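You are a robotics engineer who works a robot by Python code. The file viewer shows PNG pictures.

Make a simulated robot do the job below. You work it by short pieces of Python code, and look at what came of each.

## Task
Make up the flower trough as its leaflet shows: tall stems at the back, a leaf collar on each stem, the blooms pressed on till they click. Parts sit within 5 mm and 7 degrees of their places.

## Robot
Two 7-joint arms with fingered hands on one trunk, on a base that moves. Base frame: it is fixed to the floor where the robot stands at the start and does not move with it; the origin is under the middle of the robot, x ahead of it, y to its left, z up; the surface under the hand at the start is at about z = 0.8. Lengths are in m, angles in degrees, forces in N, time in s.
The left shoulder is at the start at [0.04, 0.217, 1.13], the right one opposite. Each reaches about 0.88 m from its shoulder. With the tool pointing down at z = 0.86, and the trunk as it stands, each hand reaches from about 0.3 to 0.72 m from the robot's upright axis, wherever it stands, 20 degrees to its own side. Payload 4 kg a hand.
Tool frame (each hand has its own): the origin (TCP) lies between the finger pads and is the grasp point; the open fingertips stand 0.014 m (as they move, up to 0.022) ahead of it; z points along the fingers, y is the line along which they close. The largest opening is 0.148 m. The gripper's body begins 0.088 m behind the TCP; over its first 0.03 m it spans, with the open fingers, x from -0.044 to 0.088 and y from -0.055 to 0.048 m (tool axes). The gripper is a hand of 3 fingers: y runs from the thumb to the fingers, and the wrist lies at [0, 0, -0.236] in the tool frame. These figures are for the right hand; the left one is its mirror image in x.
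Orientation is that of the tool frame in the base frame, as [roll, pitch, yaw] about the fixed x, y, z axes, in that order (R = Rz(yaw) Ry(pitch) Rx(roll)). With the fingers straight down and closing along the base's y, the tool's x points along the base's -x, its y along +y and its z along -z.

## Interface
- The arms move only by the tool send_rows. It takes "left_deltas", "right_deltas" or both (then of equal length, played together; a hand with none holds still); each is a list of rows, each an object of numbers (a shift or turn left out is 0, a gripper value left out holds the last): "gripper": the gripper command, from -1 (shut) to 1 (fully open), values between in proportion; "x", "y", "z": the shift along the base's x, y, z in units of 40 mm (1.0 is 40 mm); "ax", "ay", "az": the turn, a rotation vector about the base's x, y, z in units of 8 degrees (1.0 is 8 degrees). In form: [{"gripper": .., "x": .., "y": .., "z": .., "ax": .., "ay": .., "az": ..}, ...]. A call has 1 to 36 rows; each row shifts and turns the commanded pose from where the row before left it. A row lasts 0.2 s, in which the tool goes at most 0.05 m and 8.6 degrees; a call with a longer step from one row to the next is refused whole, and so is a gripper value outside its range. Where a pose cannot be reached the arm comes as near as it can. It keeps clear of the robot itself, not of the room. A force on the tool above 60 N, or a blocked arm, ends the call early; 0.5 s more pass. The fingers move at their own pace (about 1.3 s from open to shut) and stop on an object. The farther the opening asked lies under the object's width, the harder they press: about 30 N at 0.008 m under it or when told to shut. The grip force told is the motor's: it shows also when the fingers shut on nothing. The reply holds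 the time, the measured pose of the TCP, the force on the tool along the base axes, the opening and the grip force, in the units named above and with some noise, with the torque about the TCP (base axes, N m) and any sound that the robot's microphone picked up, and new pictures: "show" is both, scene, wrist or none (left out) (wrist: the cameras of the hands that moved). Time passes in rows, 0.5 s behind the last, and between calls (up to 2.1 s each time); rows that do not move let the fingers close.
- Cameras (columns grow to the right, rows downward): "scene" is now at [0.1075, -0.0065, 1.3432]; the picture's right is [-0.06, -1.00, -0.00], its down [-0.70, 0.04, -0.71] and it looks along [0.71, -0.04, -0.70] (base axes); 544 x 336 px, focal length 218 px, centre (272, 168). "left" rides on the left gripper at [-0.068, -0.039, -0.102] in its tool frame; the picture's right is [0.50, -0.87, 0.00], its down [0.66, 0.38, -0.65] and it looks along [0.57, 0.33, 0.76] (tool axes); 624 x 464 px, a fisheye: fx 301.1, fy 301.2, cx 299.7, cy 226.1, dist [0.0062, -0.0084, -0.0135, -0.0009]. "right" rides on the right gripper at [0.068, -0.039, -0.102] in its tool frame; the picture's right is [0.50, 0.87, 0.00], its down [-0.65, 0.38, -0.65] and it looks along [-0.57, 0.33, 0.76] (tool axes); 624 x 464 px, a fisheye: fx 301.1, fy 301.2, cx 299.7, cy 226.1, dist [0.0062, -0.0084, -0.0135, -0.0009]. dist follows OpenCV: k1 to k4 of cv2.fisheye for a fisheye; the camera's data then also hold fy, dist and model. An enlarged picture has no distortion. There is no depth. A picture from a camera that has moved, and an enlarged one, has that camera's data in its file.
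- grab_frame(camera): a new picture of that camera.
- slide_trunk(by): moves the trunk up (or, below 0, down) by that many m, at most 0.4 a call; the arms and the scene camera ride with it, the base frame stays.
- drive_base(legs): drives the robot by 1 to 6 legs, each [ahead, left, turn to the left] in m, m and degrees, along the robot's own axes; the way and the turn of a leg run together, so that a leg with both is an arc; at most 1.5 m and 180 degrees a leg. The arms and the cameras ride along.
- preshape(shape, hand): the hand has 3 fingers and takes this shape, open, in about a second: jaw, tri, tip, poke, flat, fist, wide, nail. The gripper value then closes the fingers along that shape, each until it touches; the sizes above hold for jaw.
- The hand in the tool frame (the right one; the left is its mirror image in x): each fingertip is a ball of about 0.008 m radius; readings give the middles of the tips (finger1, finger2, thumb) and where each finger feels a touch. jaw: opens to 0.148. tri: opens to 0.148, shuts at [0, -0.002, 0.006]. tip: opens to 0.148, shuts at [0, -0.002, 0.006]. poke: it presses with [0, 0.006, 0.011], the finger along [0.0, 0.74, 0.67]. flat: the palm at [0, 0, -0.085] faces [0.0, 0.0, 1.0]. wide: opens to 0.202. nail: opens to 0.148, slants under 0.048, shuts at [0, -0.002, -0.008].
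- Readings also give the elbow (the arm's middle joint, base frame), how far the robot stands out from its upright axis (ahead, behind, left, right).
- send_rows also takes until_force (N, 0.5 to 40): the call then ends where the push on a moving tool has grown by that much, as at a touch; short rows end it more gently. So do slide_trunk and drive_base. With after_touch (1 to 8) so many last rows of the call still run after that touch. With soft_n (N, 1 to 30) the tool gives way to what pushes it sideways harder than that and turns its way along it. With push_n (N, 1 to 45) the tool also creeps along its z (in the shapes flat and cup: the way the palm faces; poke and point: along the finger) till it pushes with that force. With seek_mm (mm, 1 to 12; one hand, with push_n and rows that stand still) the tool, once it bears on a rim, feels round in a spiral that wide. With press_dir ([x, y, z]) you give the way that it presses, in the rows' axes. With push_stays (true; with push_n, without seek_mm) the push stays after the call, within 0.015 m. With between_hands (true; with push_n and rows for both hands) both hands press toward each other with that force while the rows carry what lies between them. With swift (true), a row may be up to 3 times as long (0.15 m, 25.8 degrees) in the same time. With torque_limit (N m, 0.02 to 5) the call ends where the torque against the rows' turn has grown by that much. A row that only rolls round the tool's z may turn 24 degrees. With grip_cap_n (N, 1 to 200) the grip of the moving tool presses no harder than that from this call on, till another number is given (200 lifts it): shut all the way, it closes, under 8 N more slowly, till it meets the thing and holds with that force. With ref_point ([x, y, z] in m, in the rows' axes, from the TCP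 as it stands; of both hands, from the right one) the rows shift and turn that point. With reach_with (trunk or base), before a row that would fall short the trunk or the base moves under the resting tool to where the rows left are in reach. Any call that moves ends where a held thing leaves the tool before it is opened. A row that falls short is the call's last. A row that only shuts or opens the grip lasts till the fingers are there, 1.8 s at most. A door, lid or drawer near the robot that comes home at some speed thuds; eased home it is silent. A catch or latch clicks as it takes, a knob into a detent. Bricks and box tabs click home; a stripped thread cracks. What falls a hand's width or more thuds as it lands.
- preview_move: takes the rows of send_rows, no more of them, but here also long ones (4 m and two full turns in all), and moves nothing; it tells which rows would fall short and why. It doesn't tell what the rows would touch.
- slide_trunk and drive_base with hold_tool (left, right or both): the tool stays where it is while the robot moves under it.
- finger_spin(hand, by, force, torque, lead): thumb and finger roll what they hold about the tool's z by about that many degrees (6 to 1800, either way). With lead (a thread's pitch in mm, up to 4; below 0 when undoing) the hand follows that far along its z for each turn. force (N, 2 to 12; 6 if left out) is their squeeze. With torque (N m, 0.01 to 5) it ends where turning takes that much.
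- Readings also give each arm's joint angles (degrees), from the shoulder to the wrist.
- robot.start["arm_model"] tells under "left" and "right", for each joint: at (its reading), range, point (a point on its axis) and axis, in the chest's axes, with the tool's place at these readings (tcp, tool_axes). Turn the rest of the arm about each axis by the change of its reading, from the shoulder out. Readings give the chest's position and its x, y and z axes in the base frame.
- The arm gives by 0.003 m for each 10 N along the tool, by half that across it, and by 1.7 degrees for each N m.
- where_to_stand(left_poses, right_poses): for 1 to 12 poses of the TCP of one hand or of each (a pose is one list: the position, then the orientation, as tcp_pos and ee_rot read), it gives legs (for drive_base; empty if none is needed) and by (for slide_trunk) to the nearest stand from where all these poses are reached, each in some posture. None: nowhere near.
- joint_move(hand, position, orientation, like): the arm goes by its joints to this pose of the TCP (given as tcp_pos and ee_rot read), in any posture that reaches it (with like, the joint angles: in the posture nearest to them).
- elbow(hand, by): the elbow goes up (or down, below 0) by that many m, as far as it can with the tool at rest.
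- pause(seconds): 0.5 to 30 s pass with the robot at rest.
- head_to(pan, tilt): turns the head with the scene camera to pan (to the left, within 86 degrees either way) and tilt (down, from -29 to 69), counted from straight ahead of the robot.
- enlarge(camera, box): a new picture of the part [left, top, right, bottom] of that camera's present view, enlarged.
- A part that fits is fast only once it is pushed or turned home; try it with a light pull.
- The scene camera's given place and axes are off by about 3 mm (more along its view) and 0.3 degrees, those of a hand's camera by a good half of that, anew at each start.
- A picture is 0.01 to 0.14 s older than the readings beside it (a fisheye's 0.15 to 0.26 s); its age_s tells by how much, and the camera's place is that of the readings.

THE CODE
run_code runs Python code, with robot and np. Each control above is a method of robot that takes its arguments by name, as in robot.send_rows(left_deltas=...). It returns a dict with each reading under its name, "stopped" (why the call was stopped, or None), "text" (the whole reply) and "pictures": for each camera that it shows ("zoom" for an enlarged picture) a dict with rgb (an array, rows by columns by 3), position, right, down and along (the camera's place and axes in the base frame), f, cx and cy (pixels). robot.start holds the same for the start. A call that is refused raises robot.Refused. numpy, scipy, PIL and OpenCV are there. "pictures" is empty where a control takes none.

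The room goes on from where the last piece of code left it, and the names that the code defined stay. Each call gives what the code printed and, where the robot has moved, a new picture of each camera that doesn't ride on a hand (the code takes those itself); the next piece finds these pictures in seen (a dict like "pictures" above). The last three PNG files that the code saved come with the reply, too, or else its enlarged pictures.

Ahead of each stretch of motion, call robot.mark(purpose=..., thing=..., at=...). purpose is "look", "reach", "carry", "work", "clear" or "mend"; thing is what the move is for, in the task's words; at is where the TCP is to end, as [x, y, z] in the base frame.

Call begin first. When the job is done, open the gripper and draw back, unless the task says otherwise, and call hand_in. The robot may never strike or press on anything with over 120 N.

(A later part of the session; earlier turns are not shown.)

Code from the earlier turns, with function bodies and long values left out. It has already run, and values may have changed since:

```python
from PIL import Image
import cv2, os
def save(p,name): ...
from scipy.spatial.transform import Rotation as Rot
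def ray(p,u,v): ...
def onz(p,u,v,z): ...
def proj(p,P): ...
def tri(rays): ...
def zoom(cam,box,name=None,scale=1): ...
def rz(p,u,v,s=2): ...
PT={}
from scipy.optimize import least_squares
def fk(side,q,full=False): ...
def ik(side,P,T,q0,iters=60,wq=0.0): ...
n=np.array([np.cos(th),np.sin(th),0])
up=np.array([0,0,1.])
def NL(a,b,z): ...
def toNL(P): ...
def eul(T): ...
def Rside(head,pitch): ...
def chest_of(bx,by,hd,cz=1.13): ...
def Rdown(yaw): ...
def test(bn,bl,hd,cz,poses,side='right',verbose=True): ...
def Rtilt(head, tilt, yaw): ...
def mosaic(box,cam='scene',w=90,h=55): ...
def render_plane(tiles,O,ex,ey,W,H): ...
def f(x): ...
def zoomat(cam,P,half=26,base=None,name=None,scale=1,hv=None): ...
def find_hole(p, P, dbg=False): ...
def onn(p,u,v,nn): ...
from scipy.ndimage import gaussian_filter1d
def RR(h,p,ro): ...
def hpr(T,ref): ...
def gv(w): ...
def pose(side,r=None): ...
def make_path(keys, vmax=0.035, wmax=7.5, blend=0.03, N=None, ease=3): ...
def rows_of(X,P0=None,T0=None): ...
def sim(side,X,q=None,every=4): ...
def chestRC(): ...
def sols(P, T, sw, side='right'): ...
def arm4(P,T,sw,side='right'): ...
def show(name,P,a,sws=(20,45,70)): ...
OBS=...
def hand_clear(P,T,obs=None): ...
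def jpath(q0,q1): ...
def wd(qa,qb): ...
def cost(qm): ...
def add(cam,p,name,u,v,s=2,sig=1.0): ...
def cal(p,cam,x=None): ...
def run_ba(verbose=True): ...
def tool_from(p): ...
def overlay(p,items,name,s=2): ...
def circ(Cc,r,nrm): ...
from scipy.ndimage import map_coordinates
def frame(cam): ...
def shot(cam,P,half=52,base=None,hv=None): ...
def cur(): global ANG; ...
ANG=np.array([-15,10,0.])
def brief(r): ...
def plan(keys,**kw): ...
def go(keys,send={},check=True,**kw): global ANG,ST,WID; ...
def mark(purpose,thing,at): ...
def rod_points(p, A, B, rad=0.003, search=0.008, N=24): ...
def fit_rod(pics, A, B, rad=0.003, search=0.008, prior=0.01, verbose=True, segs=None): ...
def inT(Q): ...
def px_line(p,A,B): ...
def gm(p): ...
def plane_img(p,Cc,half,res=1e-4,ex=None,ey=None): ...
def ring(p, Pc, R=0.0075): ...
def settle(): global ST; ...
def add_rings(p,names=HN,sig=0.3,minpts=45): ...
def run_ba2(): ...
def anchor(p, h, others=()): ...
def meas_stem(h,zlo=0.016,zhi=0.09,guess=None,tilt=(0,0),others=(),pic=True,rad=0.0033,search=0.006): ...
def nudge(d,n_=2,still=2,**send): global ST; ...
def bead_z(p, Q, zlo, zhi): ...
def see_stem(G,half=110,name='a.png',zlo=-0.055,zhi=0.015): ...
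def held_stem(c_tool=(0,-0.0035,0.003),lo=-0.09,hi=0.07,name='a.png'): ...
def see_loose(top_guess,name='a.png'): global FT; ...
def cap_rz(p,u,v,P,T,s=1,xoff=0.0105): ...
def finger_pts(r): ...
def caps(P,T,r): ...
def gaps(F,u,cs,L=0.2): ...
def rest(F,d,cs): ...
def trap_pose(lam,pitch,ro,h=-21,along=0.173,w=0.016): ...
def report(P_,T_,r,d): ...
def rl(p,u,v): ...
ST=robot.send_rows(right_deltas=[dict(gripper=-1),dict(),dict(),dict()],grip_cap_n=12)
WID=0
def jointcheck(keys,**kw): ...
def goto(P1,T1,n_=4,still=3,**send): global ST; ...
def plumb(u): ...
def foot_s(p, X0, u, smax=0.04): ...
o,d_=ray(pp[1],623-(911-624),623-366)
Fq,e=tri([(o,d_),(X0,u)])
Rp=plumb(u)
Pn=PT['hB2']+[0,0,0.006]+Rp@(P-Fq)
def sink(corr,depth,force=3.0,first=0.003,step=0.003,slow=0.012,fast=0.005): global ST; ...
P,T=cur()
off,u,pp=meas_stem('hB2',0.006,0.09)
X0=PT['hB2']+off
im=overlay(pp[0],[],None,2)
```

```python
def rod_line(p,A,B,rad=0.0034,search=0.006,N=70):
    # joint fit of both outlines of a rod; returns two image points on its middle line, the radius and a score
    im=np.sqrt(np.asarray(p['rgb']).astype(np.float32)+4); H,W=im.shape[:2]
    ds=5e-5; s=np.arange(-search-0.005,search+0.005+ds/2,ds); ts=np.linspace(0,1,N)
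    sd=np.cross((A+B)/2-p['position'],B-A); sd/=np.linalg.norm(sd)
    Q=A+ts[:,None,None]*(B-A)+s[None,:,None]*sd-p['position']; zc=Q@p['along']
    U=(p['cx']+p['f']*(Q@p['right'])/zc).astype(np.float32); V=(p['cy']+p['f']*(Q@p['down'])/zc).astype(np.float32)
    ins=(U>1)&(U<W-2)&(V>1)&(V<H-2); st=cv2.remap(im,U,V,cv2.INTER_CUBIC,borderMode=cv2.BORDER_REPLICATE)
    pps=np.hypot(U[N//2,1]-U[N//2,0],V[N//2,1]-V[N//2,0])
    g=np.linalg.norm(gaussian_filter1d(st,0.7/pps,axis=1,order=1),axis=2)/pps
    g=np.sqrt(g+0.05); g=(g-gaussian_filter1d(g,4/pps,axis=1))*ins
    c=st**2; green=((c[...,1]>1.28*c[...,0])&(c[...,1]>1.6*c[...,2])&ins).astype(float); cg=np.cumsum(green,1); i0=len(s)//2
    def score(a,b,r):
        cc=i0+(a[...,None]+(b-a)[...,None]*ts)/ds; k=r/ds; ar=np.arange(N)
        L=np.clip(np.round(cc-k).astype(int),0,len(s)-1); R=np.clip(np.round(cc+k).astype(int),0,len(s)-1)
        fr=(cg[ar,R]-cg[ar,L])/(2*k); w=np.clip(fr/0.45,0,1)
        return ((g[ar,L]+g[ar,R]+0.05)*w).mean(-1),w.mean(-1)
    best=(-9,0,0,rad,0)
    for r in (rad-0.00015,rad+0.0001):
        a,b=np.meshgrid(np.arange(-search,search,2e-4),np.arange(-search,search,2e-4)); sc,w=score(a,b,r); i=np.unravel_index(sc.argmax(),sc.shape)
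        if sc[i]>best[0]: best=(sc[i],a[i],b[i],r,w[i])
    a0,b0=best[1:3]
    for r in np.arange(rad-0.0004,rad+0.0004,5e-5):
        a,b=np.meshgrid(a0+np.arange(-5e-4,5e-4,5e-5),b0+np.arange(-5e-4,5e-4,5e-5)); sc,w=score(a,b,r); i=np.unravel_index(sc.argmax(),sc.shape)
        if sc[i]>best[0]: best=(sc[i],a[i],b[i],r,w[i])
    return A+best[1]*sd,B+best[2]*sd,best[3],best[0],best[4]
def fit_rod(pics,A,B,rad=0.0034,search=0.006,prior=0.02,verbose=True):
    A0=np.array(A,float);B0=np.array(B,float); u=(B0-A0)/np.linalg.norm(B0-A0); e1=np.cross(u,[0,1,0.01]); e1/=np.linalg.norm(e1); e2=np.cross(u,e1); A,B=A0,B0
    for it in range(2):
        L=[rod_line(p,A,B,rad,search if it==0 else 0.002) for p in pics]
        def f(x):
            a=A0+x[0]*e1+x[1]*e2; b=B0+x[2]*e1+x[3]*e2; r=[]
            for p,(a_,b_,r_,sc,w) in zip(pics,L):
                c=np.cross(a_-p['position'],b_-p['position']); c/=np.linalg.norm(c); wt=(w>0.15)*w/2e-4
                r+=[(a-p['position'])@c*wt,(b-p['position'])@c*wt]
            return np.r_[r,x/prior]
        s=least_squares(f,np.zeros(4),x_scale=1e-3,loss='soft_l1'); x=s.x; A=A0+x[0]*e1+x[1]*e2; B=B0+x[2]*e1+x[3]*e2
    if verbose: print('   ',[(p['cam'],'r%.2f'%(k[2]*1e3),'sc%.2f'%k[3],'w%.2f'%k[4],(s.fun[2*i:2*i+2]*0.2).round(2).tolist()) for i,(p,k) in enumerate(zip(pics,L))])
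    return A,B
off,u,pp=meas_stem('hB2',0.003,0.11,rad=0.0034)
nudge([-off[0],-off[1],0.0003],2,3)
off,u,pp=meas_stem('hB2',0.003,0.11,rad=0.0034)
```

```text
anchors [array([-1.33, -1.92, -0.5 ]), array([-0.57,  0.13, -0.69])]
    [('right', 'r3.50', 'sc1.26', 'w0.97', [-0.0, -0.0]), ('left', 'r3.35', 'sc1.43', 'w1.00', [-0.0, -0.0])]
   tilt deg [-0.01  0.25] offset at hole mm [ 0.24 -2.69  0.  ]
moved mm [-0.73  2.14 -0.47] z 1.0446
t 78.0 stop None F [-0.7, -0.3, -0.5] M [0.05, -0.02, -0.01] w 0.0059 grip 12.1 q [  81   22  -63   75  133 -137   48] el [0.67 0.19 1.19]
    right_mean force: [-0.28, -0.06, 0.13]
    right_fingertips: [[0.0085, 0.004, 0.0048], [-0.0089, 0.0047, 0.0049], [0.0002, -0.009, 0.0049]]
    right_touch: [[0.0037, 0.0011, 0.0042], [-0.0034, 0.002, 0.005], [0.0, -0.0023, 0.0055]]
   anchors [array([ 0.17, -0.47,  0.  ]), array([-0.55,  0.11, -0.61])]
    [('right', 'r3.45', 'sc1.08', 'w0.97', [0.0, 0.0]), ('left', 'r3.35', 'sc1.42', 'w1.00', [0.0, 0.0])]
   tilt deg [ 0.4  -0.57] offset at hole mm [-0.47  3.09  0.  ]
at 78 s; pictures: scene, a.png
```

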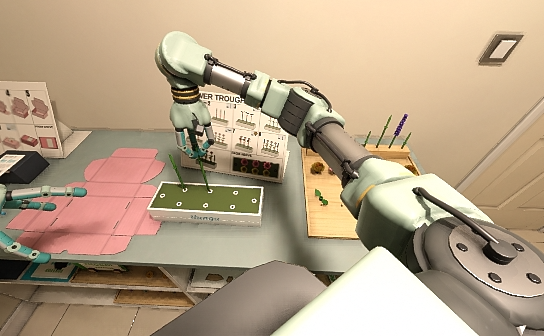

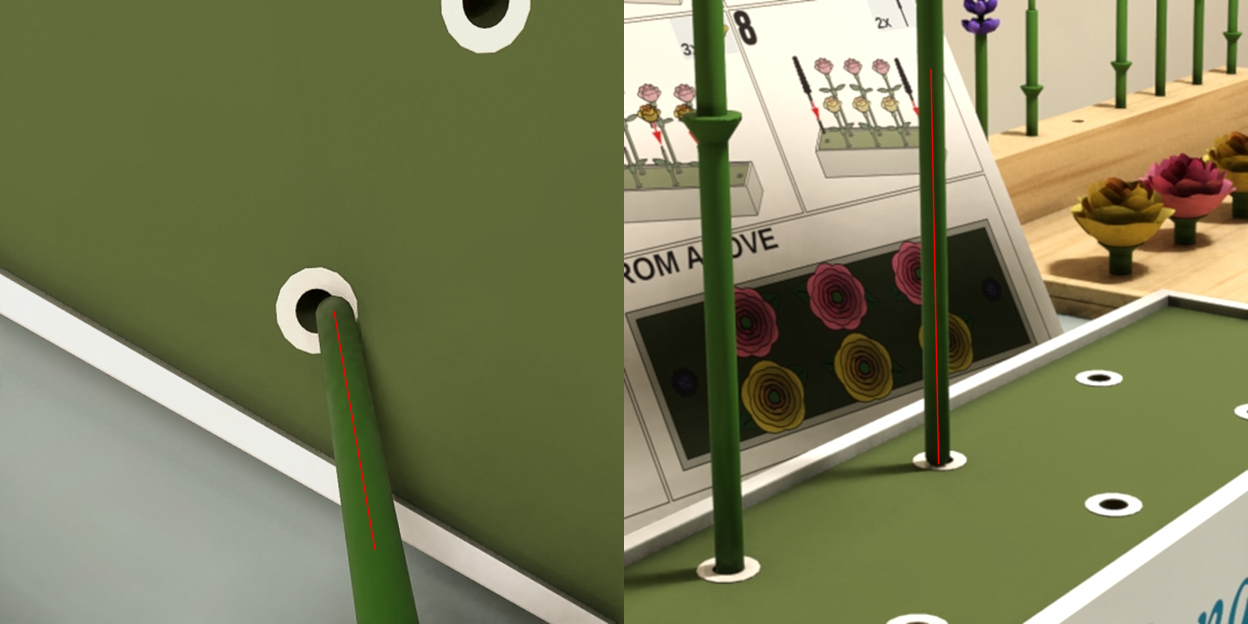

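```python
nudge([0.0003,-0.0022,0.0],2,3)
off,u,pp=meas_stem('hB2',0.003,0.11,rad=0.0034)
```

```text
moved mm [-1.33 -1.81 -0.92] z 1.0437
t 79.6 stop None F [1.1, 0.6, -0.2] M [-0.02, 0.0, 0.01] w 0.0056 grip 11.9 q [  81   22  -63   75  133 -137   48] el [0.67 0.19 1.19]
    right_mean force: [0.1, 0.12, -0.35]
    right_fingertips: [[0.0085, 0.004, 0.0048], [-0.0089, 0.0047, 0.0049], [-0.0001, -0.0087, 0.005]]
    right_touch: [[0.0034, 0.0016, 0.004], [-0.0035, 0.0022, 0.0053], [0.0001, -0.0023, 0.0049]]
   anchors [array([ 1.21, -1.16,  0.19]), array([-0.6 ,  0.1 , -0.62])]
    [('right', 'r3.45', 'sc1.06', 'w0.96', [0.0, 0.0]), ('left', 'r3.40', 'sc1.40', 'w1.00', [-0.0, 0.0])]
   tilt deg [ 0.43 -1.21] offset at hole mm [-0.95  2.81  0.  ]
at 80 s; pictures: scene, a.png
```

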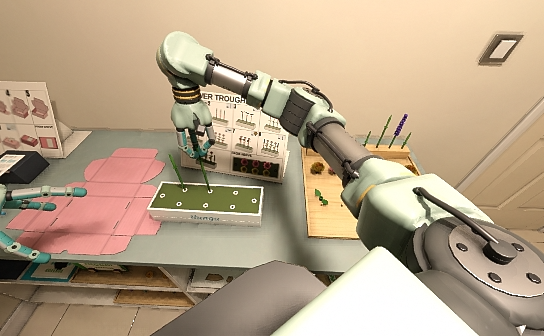

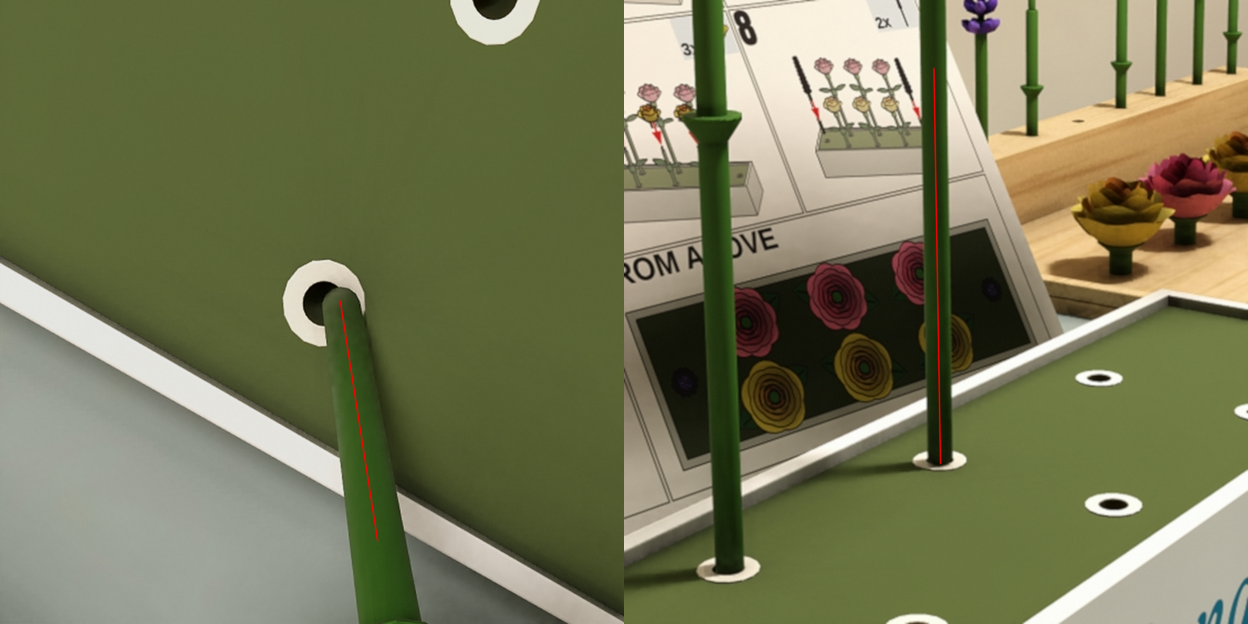

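```python
nudge([0.0004,-0.0010,0.0018],2,3)
off,u,pp=meas_stem('hB2',0.003,0.11,rad=0.0034)
```

```text
moved mm [ 1.81 -0.24  3.14] z 1.0468
t 81.2 stop None F [-0.9, 0.0, -0.1] M [-0.03, 0.03, 0.0] w 0.0048 grip 12.0 q [  82   22  -63   75  134 -137   48] el [0.67 0.19 1.19]
    right_mean force: [-0.01, -0.14, 0.06]
    right_fingertips: [[0.0085, 0.004, 0.0048], [-0.007, 0.004, 0.005], [-0.0001, -0.0087, 0.005]]
    right_touch: [[0.0022, 0.002, 0.004], [-0.0033, 0.0021, 0.0052], [-0.0004, -0.003, 0.0045]]
   anchors [array([-0.04, -1.97, -0.19]), array([-0.5 ,  0.12, -0.63])]
    [('right', 'r3.45', 'sc1.09', 'w0.94', [0.0, -0.0]), ('left', 'r3.45', 'sc1.39', 'w1.00', [0.0, 0.0])]
   tilt deg [ 0.08 -1.26] offset at hole mm [0.35 1.85 0.  ]
at 81 s; pictures: scene, a.png
```

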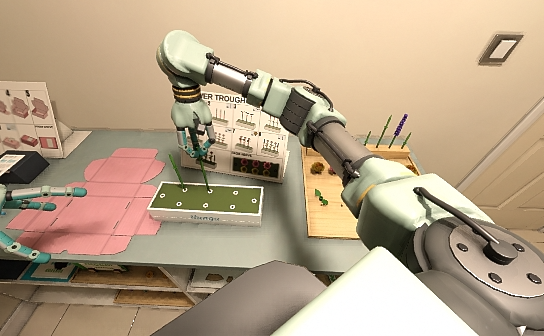

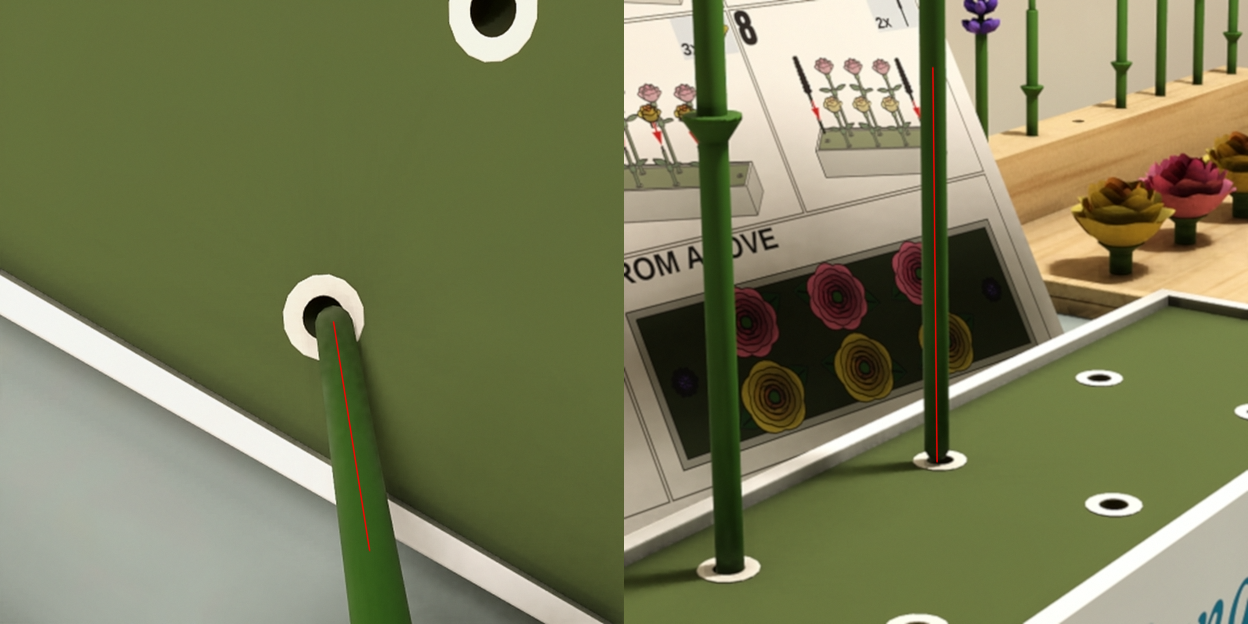

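```python
nudge([-off[0],-off[1],-0.0003],2,3)
off,u,pp=meas_stem('hB2',0.003,0.11,rad=0.0034)
if np.linalg.norm(off)<0.0007:
    sink(-off,0.046,3.5,first=0.001,step=0.002,slow=0.006)
    settle()
    off,u,pp=meas_stem('hB2',0.003,0.09,rad=0.0034); print('bead',bead_z(pp[1],PT['hB2'],0.96,0.995))
```

```text
moved mm [-0.38 -1.9  -1.05] z 1.0458
t 82.8 stop None F [-0.3, -0.5, 0.0] M [-0.02, 0.03, 0.03] w 0.0048 grip 12.2 q [  81   22  -63   76  134 -137   48] el [0.67 0.18 1.19]
    right_mean force: [-0.06, -0.02, -0.02]
    right_fingertips: [[0.0085, 0.0048, 0.0049], [-0.0084, 0.0043, 0.005], [-0.0001, -0.0087, 0.005]]
    right_touch: [[0.0026, 0.0019, 0.0042], [-0.0027, 0.0019, 0.0057], [-0.0003, -0.0033, 0.0056]]
   anchors [array([-0.69, -1.86, -0.35]), array([-0.51,  0.13, -0.63])]
    [('right', 'r3.45', 'sc1.07', 'w0.95', [0.0, -0.0]), ('left', 'r3.45', 'sc1.42', 'w1.00', [0.0, -0.0])]
   tilt deg [ 0.26 -1.95] offset at hole mm [-0.72  2.43  0.  ]
at 83 s; pictures: scene, a.png
```

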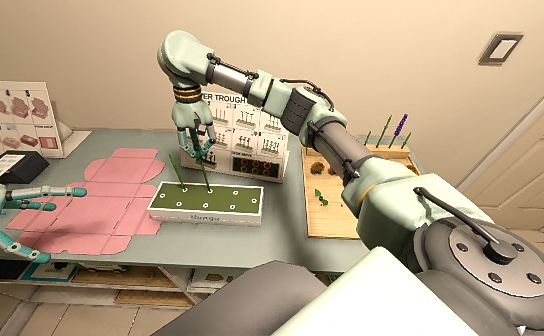

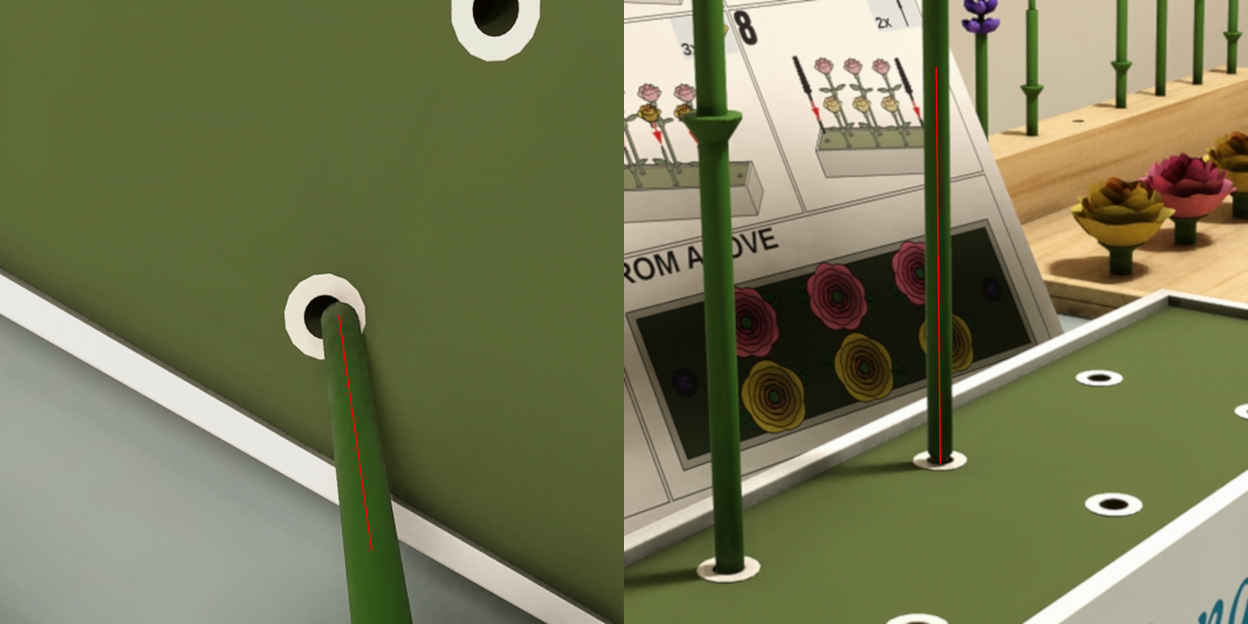

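```python
pl=shot('left',PT['hB2']+[0,0,0.004],14); pr=shot('right',PT['hB2'],20); ps=shot('scene',PT['hB2']+[0,0,0.004],18)
i3=np.pad(ps['rgb'],((0,0),(0,1248-544),(0,0)))
Image.fromarray(np.vstack([np.hstack([pr['rgb'],pl['rgb'][::-1,::-1]]),i3]).astype(np.uint8)).save('a.png')
P,T=cur(); print(T.T@u, np.degrees(np.arccos(-(T.T@u)[2])))
```

```text
[ 0.0854  0.0309 -0.9959] 5.211095428195575
at 83 s; pictures: a.png
```

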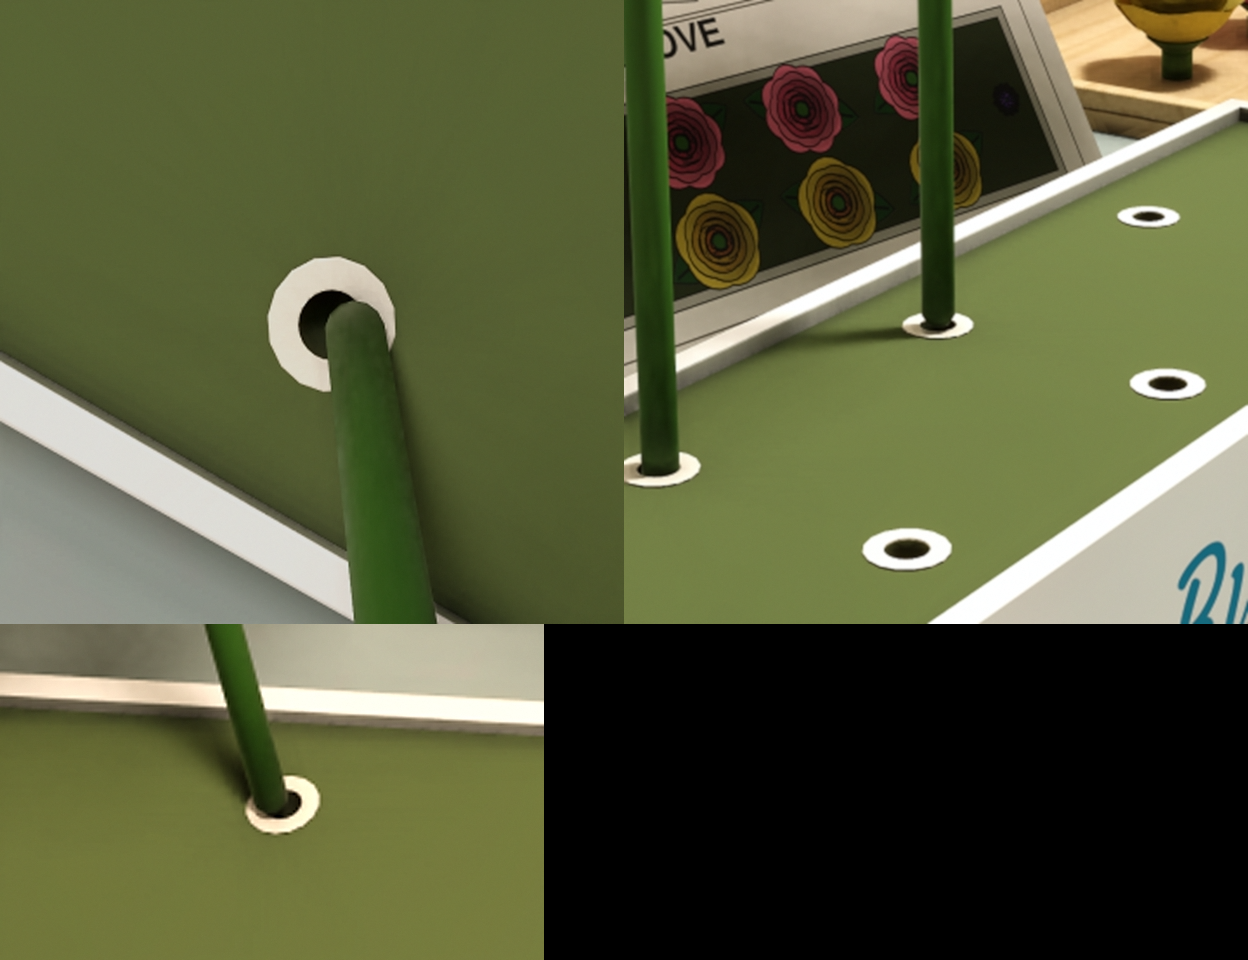

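```python
for i in range(2):
    settle(); print(ST['t'],ST['right_fingertips'],ST['right_grip_force'])
    off,u,pp=meas_stem('hB2',0.003,0.11,rad=0.0034)
```

```text
83.3 [[0.0083, 0.0037, 0.0048], [-0.0084, 0.0043, 0.005], [-0.0001, -0.0087, 0.005]] 11.5
   anchors [array([-0.64, -1.86, -0.34]), array([-0.5 ,  0.13, -0.63])]
    [('right', 'r3.45', 'sc1.16', 'w0.96', [0.0, -0.0]), ('left', 'r3.45', 'sc1.39', 'w1.00', [-0.0, -0.0])]
   tilt deg [ 0.23 -1.74] offset at hole mm [-0.69  1.71  0.  ]
83.8 [[0.0085, 0.0045, 0.0053], [-0.0068, 0.0037, 0.0053], [-0.0001, -0.0087, 0.005]] 11.7
   anchors [array([-0.66, -1.94, -0.35]), array([-0.49,  0.12, -0.61])]
    [('right', 'r3.45', 'sc1.12', 'w0.98', [0.0, -0.0]), ('left', 'r3.35', 'sc1.41', 'w1.00', [-0.0, -0.0])]
   tilt deg [ 0.4  -1.97] offset at hole mm [-0.9  2.7  0. ]
at 84 s; pictures: scene, a.png
```

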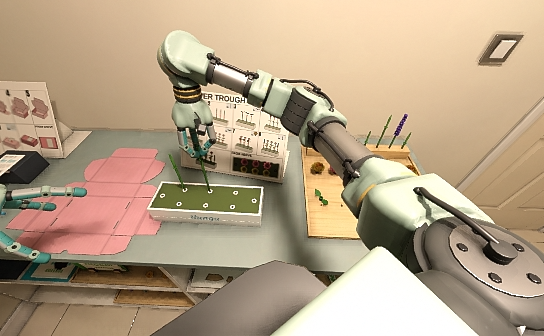

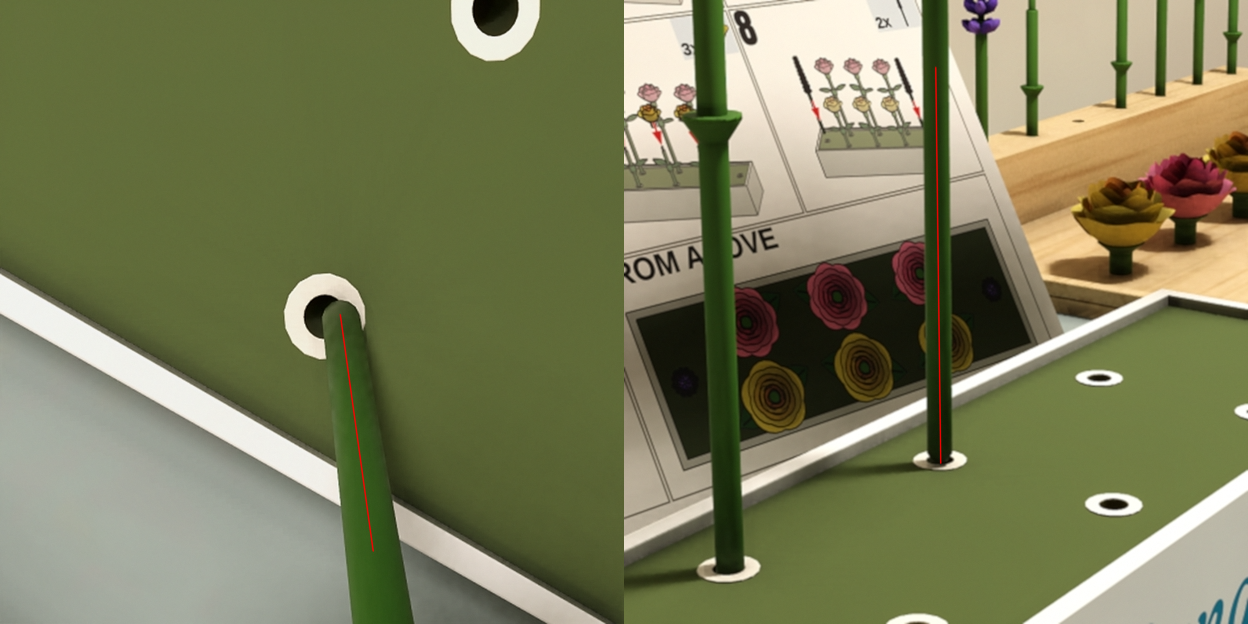

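```python
rows=[dict(x=0.0008/0.04,y=-0.0023/0.04),dict()]+[dict(z=-0.002/0.04)]*3+[dict(z=-0.005/0.04,y=0.0006/0.04)]*8
ST=robot.send_rows(right_deltas=rows,until_force=3.5); brief(ST); settle()
off,u,pp=meas_stem('hB2',0.003,0.09,rad=0.0034); print('bead',bead_z(pp[1],PT['hB2'],0.96,0.995),cur()[0])
```

```text
t 87.0 stop stopped in row 13 (right hand): the force on the tool changed by as much as was asked; the commanded pose now lies on the row's line, as far along as the tool got F [0.8, 0.6, 1.6] M [-0.02, 0.02, 0.0] w 0.0049 grip 12.3 q [  77   22  -62   76  128 -134   44] el [0.67 0.19 1.16]
    right_fingertips: [[0.0085, 0.0045, 0.0053], [-0.0066, 0.0049, 0.005], [-0.0001, -0.0087, 0.005]]
    right_touch: [[0.0032, 0.0021, 0.004], [-0.0031, 0.0016, 0.0045], [-0.0001, -0.0028, 0.005]]
    stopped in row 13 (right hand): the force on the tool changed by as much as was asked; the commanded pose now lies on the row's line, as far along as the tool got
   anchors [array([ 0.23, -1.12, -0.06]), array([-0.8 ,  0.01, -0.54])]
    [('right', 'r3.50', 'sc1.27', 'w1.00', [0.0, -0.0]), ('left', 'r3.45', 'sc1.28', 'w1.00', [-0.0, -0.0])]
   tilt deg [ 0.22 -1.1 ] offset at hole mm [-0.1   0.19  0.  ]
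bead (np.float64(0.977399999999998), np.float32(12.623448)) [0.826  0.1793 1.0081]
at 88 s; pictures: scene, a.png
```

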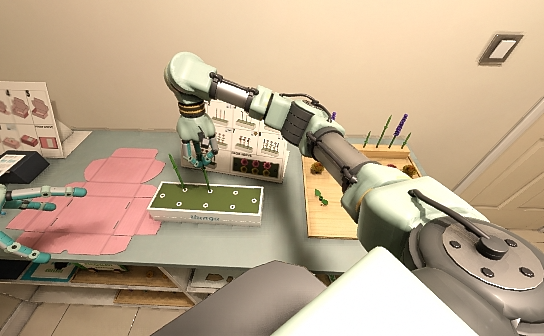

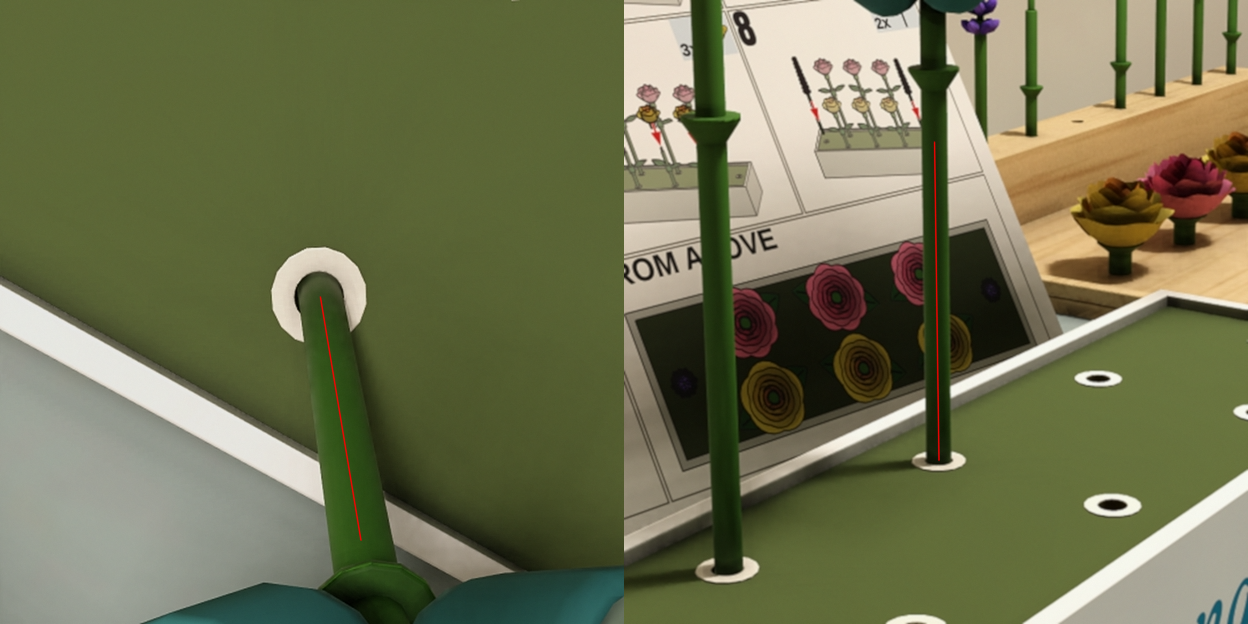

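```python
def resync(ref):
    global ANG
    P,T=cur(); ANG=hpr(T,ref); return P,T
def hpr(T,ref):
    f=lambda x:np.r_[np.degrees(Rot.from_matrix(T@RR(*x).T).as_rotvec()),1e-3*(x-np.array(ref))]
    return least_squares(f,np.array(ref,float)).x
def slerp_path(keys,vmax=0.035,wmax=7.0,blend=0.035,ease=3):
    # keys: (P,T,width); corners are rounded; orientation by rotation vectors chained from key to key
    Ps=np.array([k[0] for k in keys]); Rs=Rot.from_matrix([k[1] for k in keys]); Ws=np.array([k[2] for k in keys])
    q=Rs.as_quat()
    for i in range(1,len(q)):
        if q[i]@q[i-1]<0: q[i]=-q[i]
    ang=np.degrees((Rs[1:]*Rs[:-1].inv()).magnitude())
    s=np.r_[0,np.cumsum(np.maximum(np.maximum(np.linalg.norm(np.diff(Ps,axis=0),axis=1),ang/wmax*vmax),1e-5))]; M=600; uu=np.linspace(0,s[-1],M)
    K=np.c_[Ps,q,Ws]; X=np.array([np.interp(uu,s,K[:,j]) for j in range(8)]).T
    if len(K)>2 and blend>0:
        sg=blend/2/(s[-1]/M); pad=min(int(4*sg)+1,M-1)
        X=gaussian_filter1d(np.vstack([2*X[0]-X[pad:0:-1],X,2*X[-1]-X[-2:-pad-2:-1]]),sg,axis=0,mode='nearest')[pad:pad+M]; X[0]=K[0]; X[-1]=K[-1]
    Rr=Rot.from_quat(X[:,3:7])
    c=np.r_[0,np.cumsum(np.maximum(np.maximum(np.linalg.norm(np.diff(X[:,:3],axis=0),axis=1)/vmax,np.degrees((Rr[1:]*Rr[:-1].inv()).magnitude())/wmax),1e-9))]
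    prof=lambda N:np.minimum(1,np.minimum(np.arange(1,N+1),np.arange(N,0,-1))/float(ease)); N=1
    while prof(N).sum()<c[-1]: N+=1
    t=np.r_[0,np.cumsum(prof(N))]/prof(N).sum()*c[-1]; X=np.array([np.interp(t,c,X[:,j]) for j in range(8)]).T
    return [(x[:3],Rot.from_quat(x[3:7]).as_matrix(),x[7]) for x in X]
def plan2(keys,**kw):
    P,T=cur(); ks=[(P,T,WID)]
    for k in keys:
        Tk=ks[-1][1] if len(k)<2 or k[1] is None else (RR(*k[1]) if np.ndim(k[1])==1 else k[1])
        ks.append((np.array(k[0],float),Tk,k[2] if len(k)>2 else ks[-1][2]))
    X=slerp_path(ks,**kw); rows=[]
    for a,b in zip(X,X[1:]):
        d=(b[0]-a[0])/0.04; w=np.degrees(Rot.from_matrix(b[1]@a[1].T).as_rotvec())/8
        rows.append(dict(x=float(d[0]),y=float(d[1]),z=float(d[2]),ax=float(w[0]),ay=float(w[1]),az=float(w[2])))
        if any(len(k)>2 for k in keys): rows[-1]['gripper']=gv(b[2])
    return X,rows
def sim2(X,every=5):
    q=np.array(ST['right_joint angles'],float); C,Rb=chestRC()
    for i,x in enumerate(X):
        q,e=ik('right',Rb.T@(x[0]-C),Rb.T@x[1],q)
        if i%every==0 or i==len(X)-1 or e>2e-3:
            pts=fk('right',q,True)[2]; print(i,toNL(x[0]).round(3),np.round(q),round(e,4),'el',toNL(Rb@pts[3]+C).round(2),'wr',toNL(Rb@pts[5]+C).round(2))
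def mv(keys,send={},still=0,dry=False,obst=None,**kw):
    global ST,WID
    X,rows=plan2(keys,**kw); rows=rows+[dict()]*still
    assert len(rows)<=36,len(rows)
    pv=robot.preview_move(right_deltas=rows); ok=pv['text'].startswith('every row')
    if obst is not None:
        cl=[clearance(x[0],x[1],x[2],obst) for x in X]; i=int(np.argmin([c[0] for c in cl])); print('least clearance %.1f mm'%(cl[i][0]*1e3),cl[i][1:],'row',i,'of',len(X)-1)
    if dry or not ok:
        print(len(rows),pv['text']); sim2(X)
        if not dry: raise RuntimeError('short')
        return X
    ST=robot.send_rows(right_deltas=rows,**send); WID=X[-1][2]
    P,T=cur(); print('rows',len(rows),'at',toNL(P),'err mm',(toNL(P-X[-1][0])*1e3).round(1)); brief(ST)
def hand_spheres(P,T,w):
    r=8+w*500; t=(r-5.5)/25; out=[]
    fp=np.array([[r,6],[18.7+20.6*t,-16.5],[40.7+16.5*min(t,1)+9*max(t-1,0),-39.7-4*t],[36,-90]])*1e-3
    for ph in (30,150,270):
        e=np.array([np.cos(np.radians(ph)),np.sin(np.radians(ph)),0]); pts=[e*a+np.array([0,0,b]) for a,b in fp]
        for i in range(3):
            for k in np.linspace(0,1,5): out.append((*(pts[i]*(1-k)+pts[i+1]*k),0.0105 if i<2 else 0.0115))
        for z in (-0.10,-0.115): out.append((*(e*0.032+[0,0,z]),0.019))
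    for z,R_ in ((-0.115,0.036),(-0.135,0.038),(-0.16,0.035),(-0.19,0.04),(-0.236,0.05)): out.append((0,0,z,R_))
    out+= [(0.073,-0.042,-0.109,0.017),(0.045,-0.026,-0.115,0.008)]
    o=np.array(out); return P+o[:,:3]@T.T,o[:,3]
def clearance(P,T,w,obst):
    S,R_=hand_spheres(P,T,w); best=(9,None,None)
    for nm,(Q,r) in obst.items():
        d=np.linalg.norm(S[:,None]-Q[None],axis=2)-R_[:,None]-r; i=np.unravel_index(d.argmin(),d.shape)
        if d[i]<best[0]: best=(float(d[i]),nm,(T.T@(S[i[0]]-P)*1e3).round().tolist())
    return best
def rod_obs(Q,z0,z1,r=0.0035): return np.array([[Q[0],Q[1],z] for z in np.arange(z0,z1,0.004)]),r
RK={i:NL(0.9808-0.00055*(i-1),0.094-0.0518*(i-1),0.853) for i in range(1,9)}
OBST={'leaflet':(OBS[:352],0.006),'B1':rod_obs(PT['hB1'],0.87,1.035),'B2':rod_obs(PT['hB2'],0.87,1.035)}
for i in (2,7): OBST['s%d'%i]=rod_obs(RK[i],0.86,1.005,0.011)
for i in (3,5,8): OBST['s%d'%i]=rod_obs(RK[i],0.86,0.938)
P,T=cur(); aG=(-40,70,-139); TG=RR(*aG); G=np.r_[RK[6][:2],0.976]; PG=G-TG[:,2]*0.005
keys=[(P+[0,0,0.06],None,0.03),(NL(0.76,0.22,1.085),(10,85,-135)),(PG+[0,0,0.085]-0.02*n,aG),(PG+[0,0,0.05],aG),(PG,aG)]
WID=0.03
o=dict(OBST); o.pop('B2'); mv(keys,dry=True,obst=o);
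```

```text
least clearance 22.0 mm ('s7', [-29.0, 17.0, -16.0]) row 26 of 26
26 every row is in reach
right fingertips at the last pose, as now bent (base frame): [[0.858, -0.494, 0.974], [0.86, -0.508, 0.978], [0.846, -0.504, 0.973]]
0 [0.707 0.463 1.008] [  76.   22.  -61.   75.  127. -134.   43.] 0.0001 el [0.67 0.19 1.16] wr [0.73 0.45 1.24]
5 [0.725 0.38  1.074] [  85.   36.  -66.   89.  139. -137.   54.] 0.0 el [0.69 0.11 1.21] wr [0.73 0.37 1.31]
10 [0.764 0.216 1.084] [  83.   60.  -64.  105.  139. -137.   56.] 0.0 el [ 0.67 -0.05  1.22] wr [0.75 0.21 1.32]
15 [0.839 0.065 1.077] [  74.   76.  -55.   98.  126. -129.   43.] 0.0 el [ 0.62 -0.14  1.22] wr [0.79 0.06 1.31]
20 [ 0.916 -0.086  1.07 ] [  67.   83.  -50.   77.  109. -113.   24.] 0.0 el [ 0.6  -0.17  1.22] wr [ 0.85 -0.07  1.29]
25 [ 0.976 -0.164  0.992] [ 62.  76. -50.  49.  95. -92.   5.] 0.0 el [ 0.62 -0.14  1.2 ] wr [ 0.9  -0.14  1.21]
26 [ 0.976 -0.164  0.981] [ 60.  76. -50.  49.  95. -90.   4.] 0.0 el [ 0.62 -0.14  1.19] wr [ 0.9  -0.14  1.2 ]
at 88 s; pictures: scene
```

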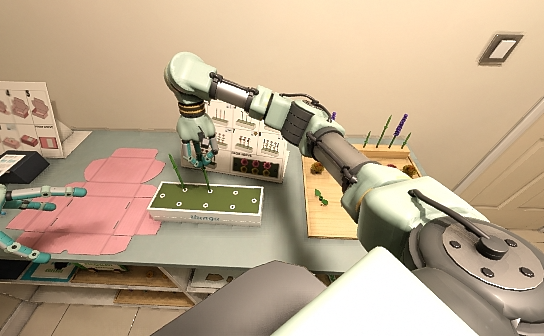

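```python
mark('clear','tall stem',P+[0,0,0.06])
ST=robot.send_rows(right_deltas=[dict(gripper=gv(0.03))]); WID=0.03; brief(ST)
aG=(-40,77,-139); TG=RR(*aG); PG=G-TG[:,2]*0.005
keys=[(P+[0,0,0.06],None,0.03),(NL(0.76,0.22,1.085),(10,87,-135)),(PG+[0,0,0.085]-0.025*n,aG),(PG+[0,0,0.05],aG),(PG,aG)]
mark('reach','tall stem',PG)
mv(keys,obst=o,still=2,ease=4)
P,T=cur(); pr=shot('right',G,80); pl=shot('left',G,30); ps=shot('scene',G)
def tile(ps_,name='a.png',items=()):
    ims=[]
    for p in ps_:
        im=overlay(p,items,None,1)
        if p['cam']=='left': im=im[::-1,::-1]
        ims.append(np.pad(im,((0,624-im.shape[0]),(0,624-im.shape[1]),(0,0))))
    if len(ims)>2:
        if len(ims)==3: ims.append(ims[0]*0)
        im=np.vstack([np.hstack(ims[:2]),np.hstack(ims[2:4])])
        if len(ps_)==3 and ps_[2]['cam']=='scene': im=im[:624+336]
    else: im=np.hstack(ims)
    Image.fromarray(im).save(name)
A,B=fit_rod([pr,pl,ps],G+[0,0,-0.1],G+[0,0,0.02]); u=(B-A)/np.linalg.norm(B-A); print('stem in tool',inT(A+u*(G[2]-A[2])/u[2])*1e3)
tile([pr,pl,ps],items=[([A,B],(255,0,0))])
```

```text
t 88.7 stop None F [-0.4, -0.6, -0.5] M [0.02, 0.01, 0.02] w 0.0283 grip 0.0 q [  77   22  -62   76  127 -134   44] el [0.67 0.18 1.16]
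    right_mean force: [0.38, -0.15, 0.72]
    right_fingertips: [[0.0187, 0.0112, 0.0067], [-0.0191, 0.012, 0.0057], [-0.0004, -0.0227, 0.006]]
least clearance 22.6 mm ('s7', [-29.0, 17.0, -16.0]) row 27 of 27
rows 29 at [ 0.9762 -0.162   0.9822] err mm [-0.8  2.7  1.3]
t 95.4 stop None F [0.3, 0.8, 0.8] M [0.02, -0.04, 0.0] w 0.0288 grip 0.1 q [  71   70  -53   35   97 -100   -1] el [ 0.64 -0.11  1.2 ]
    right_mean force: [0.18, -0.02, -0.2]
    right_fingertips: [[0.0199, 0.0116, 0.0053], [-0.0198, 0.0125, 0.0055], [-0.0004, -0.0227, 0.006]]
    [('right', 'r3.45', 'sc1.37', 'w0.69', [1.16, 1.19]), ('left', 'r3.10', 'sc2.05', 'w1.00', [0.0, 0.0]), ('scene', 'r3.30', 'sc2.05', 'w0.79', [-0.37, -0.37])]
stem in tool [-0.1964 -2.792   5.9342]
at 95 s; pictures: scene, a.png
```

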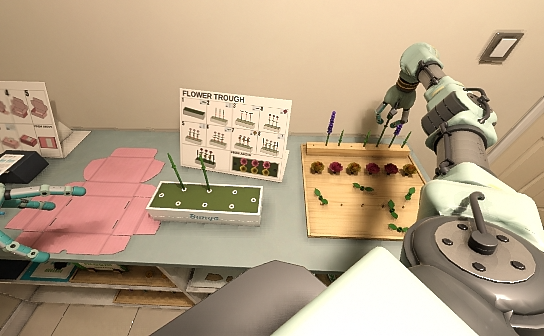

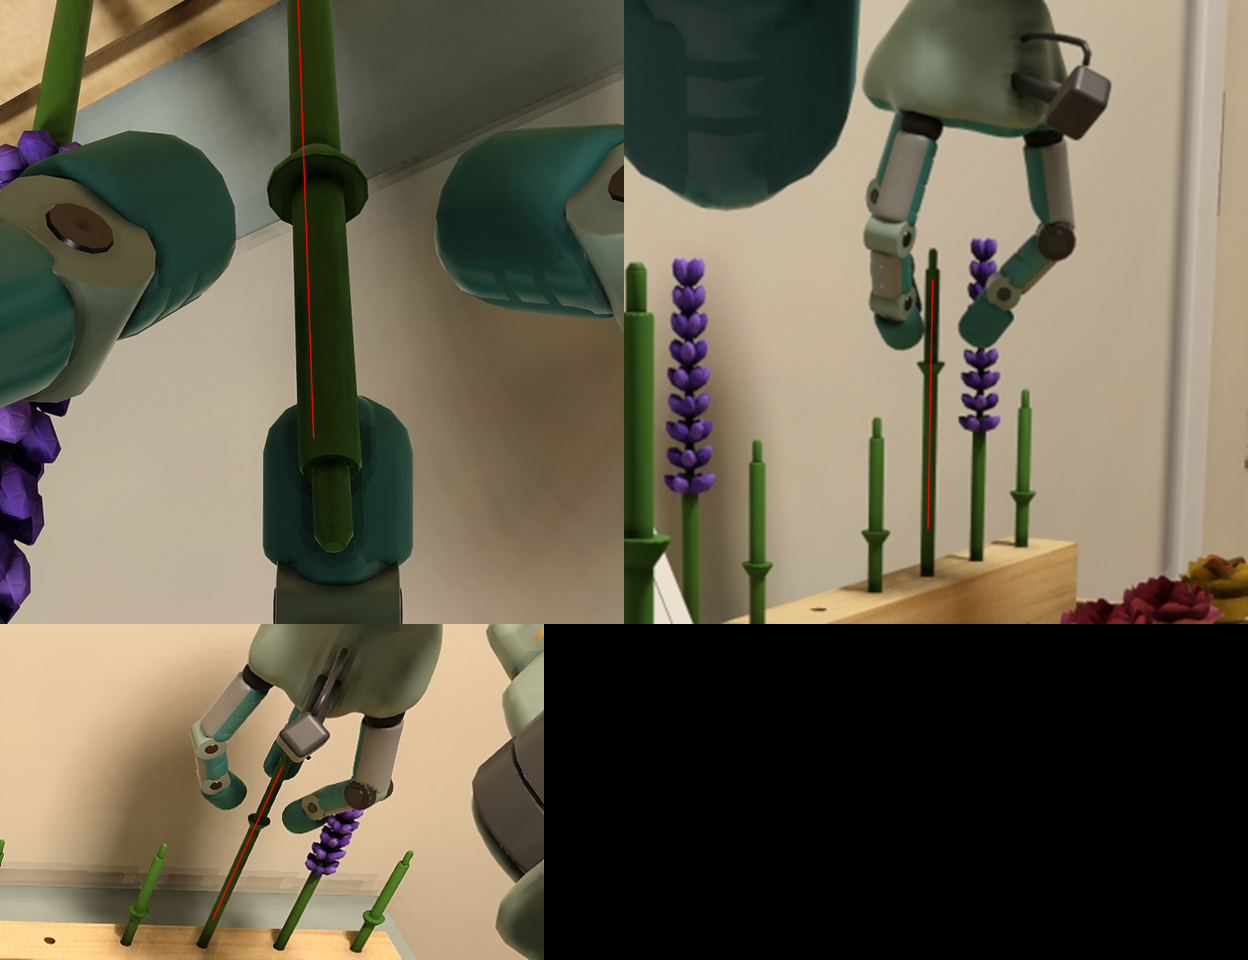

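```python
d=(T[:,1]*-0.0015)/0.04
ST=robot.send_rows(right_deltas=[dict(gripper=-1,x=float(d[0]),y=float(d[1]))]+[dict()]*5,grip_cap_n=20); brief(ST); WID=0
P,T=cur(); Pn=P+[0,0,0.075]-0.012*n
mark('carry','tall stem',Pn)
mv([(P+[0,0,0.045],),(Pn,(-40,80,-139))],vmax=0.016,blend=0.01,still=3)
def hang(L=0.15,search=0.02):
    P,T=cur(); c=P+T[:,2]*0.005; d=T[:,2]*0.6-up*0.4; d/=np.linalg.norm(d)
    pics=[shot('right',c+d*0.07,70),shot('left',c+d*0.07),shot('scene',c+d*0.07)]
    A,B=fit_rod(pics,c+d*L,c+d*0.025,search=search); u=(B-A)/np.linalg.norm(B-A); ut=T.T@u
    print('   u tool',ut,'off axis',np.degrees(np.arccos(-ut[2])).round(1),'through',(T.T@(B+u*((c-B)@u)-P)*1e3).round(1))
    tile(pics,items=[([A,B],(255,0,0))]); return ut
ut=hang()
```

```text
t 97.2 stop None F [-0.4, -1.0, -0.8] M [-0.04, 0.0, 0.04] w 0.0029 grip 13.8 q [  71   70  -53   35   97 -100   -1] el [ 0.64 -0.11  1.19]
    right_mean force: [0.15, -0.36, 0.07]
    right_fingertips: [[0.0103, 0.006, 0.0055], [-0.0068, 0.0013, 0.0047], [0.0001, -0.0042, 0.004]]
    right_touch: [[0.0046, 0.0051, 0.0045], [-0.002, 0.0009, 0.0043], [-0.0002, 0.0002, 0.0046]]
rows 10 at [ 0.964  -0.1634  1.0555] err mm [ 0.7  0.4 -0.2]
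t 99.7 stop stopped in row 10 (right hand): the held thing left the tool; the commanded pose is now the measured one F [0.1, -0.7, -0.2] M [0.0, 0.04, -0.01] w 0.0 grip 4.3 q [  84   69  -51   33   97 -117    4] el [ 0.65 -0.1   1.23]
    right_mean force: [-0.1, 0.15, -0.43]
    right_fingertips: [[0.0102, 0.0035, 0.007], [-0.0043, 0.0056, 0.007], [0.0001, -0.0053, 0.0069]]
    stopped in row 10 (right hand): the held thing left the tool; the commanded pose is now the measured one
    [('right', 'r3.60', 'sc0.01', 'w0.06', [0.0, 0.0]), ('left', 'r3.25', 'sc0.00', 'w0.00', [0.0, 0.0]), ('scene', 'r3.25', 'sc0.00', 'w0.00', [0.0, 0.0])]
   u tool [-0.0541  0.0476 -0.9974] off axis 4.1 through [ 0. -0.  5.]
at 100 s; pictures: scene, a.png
```

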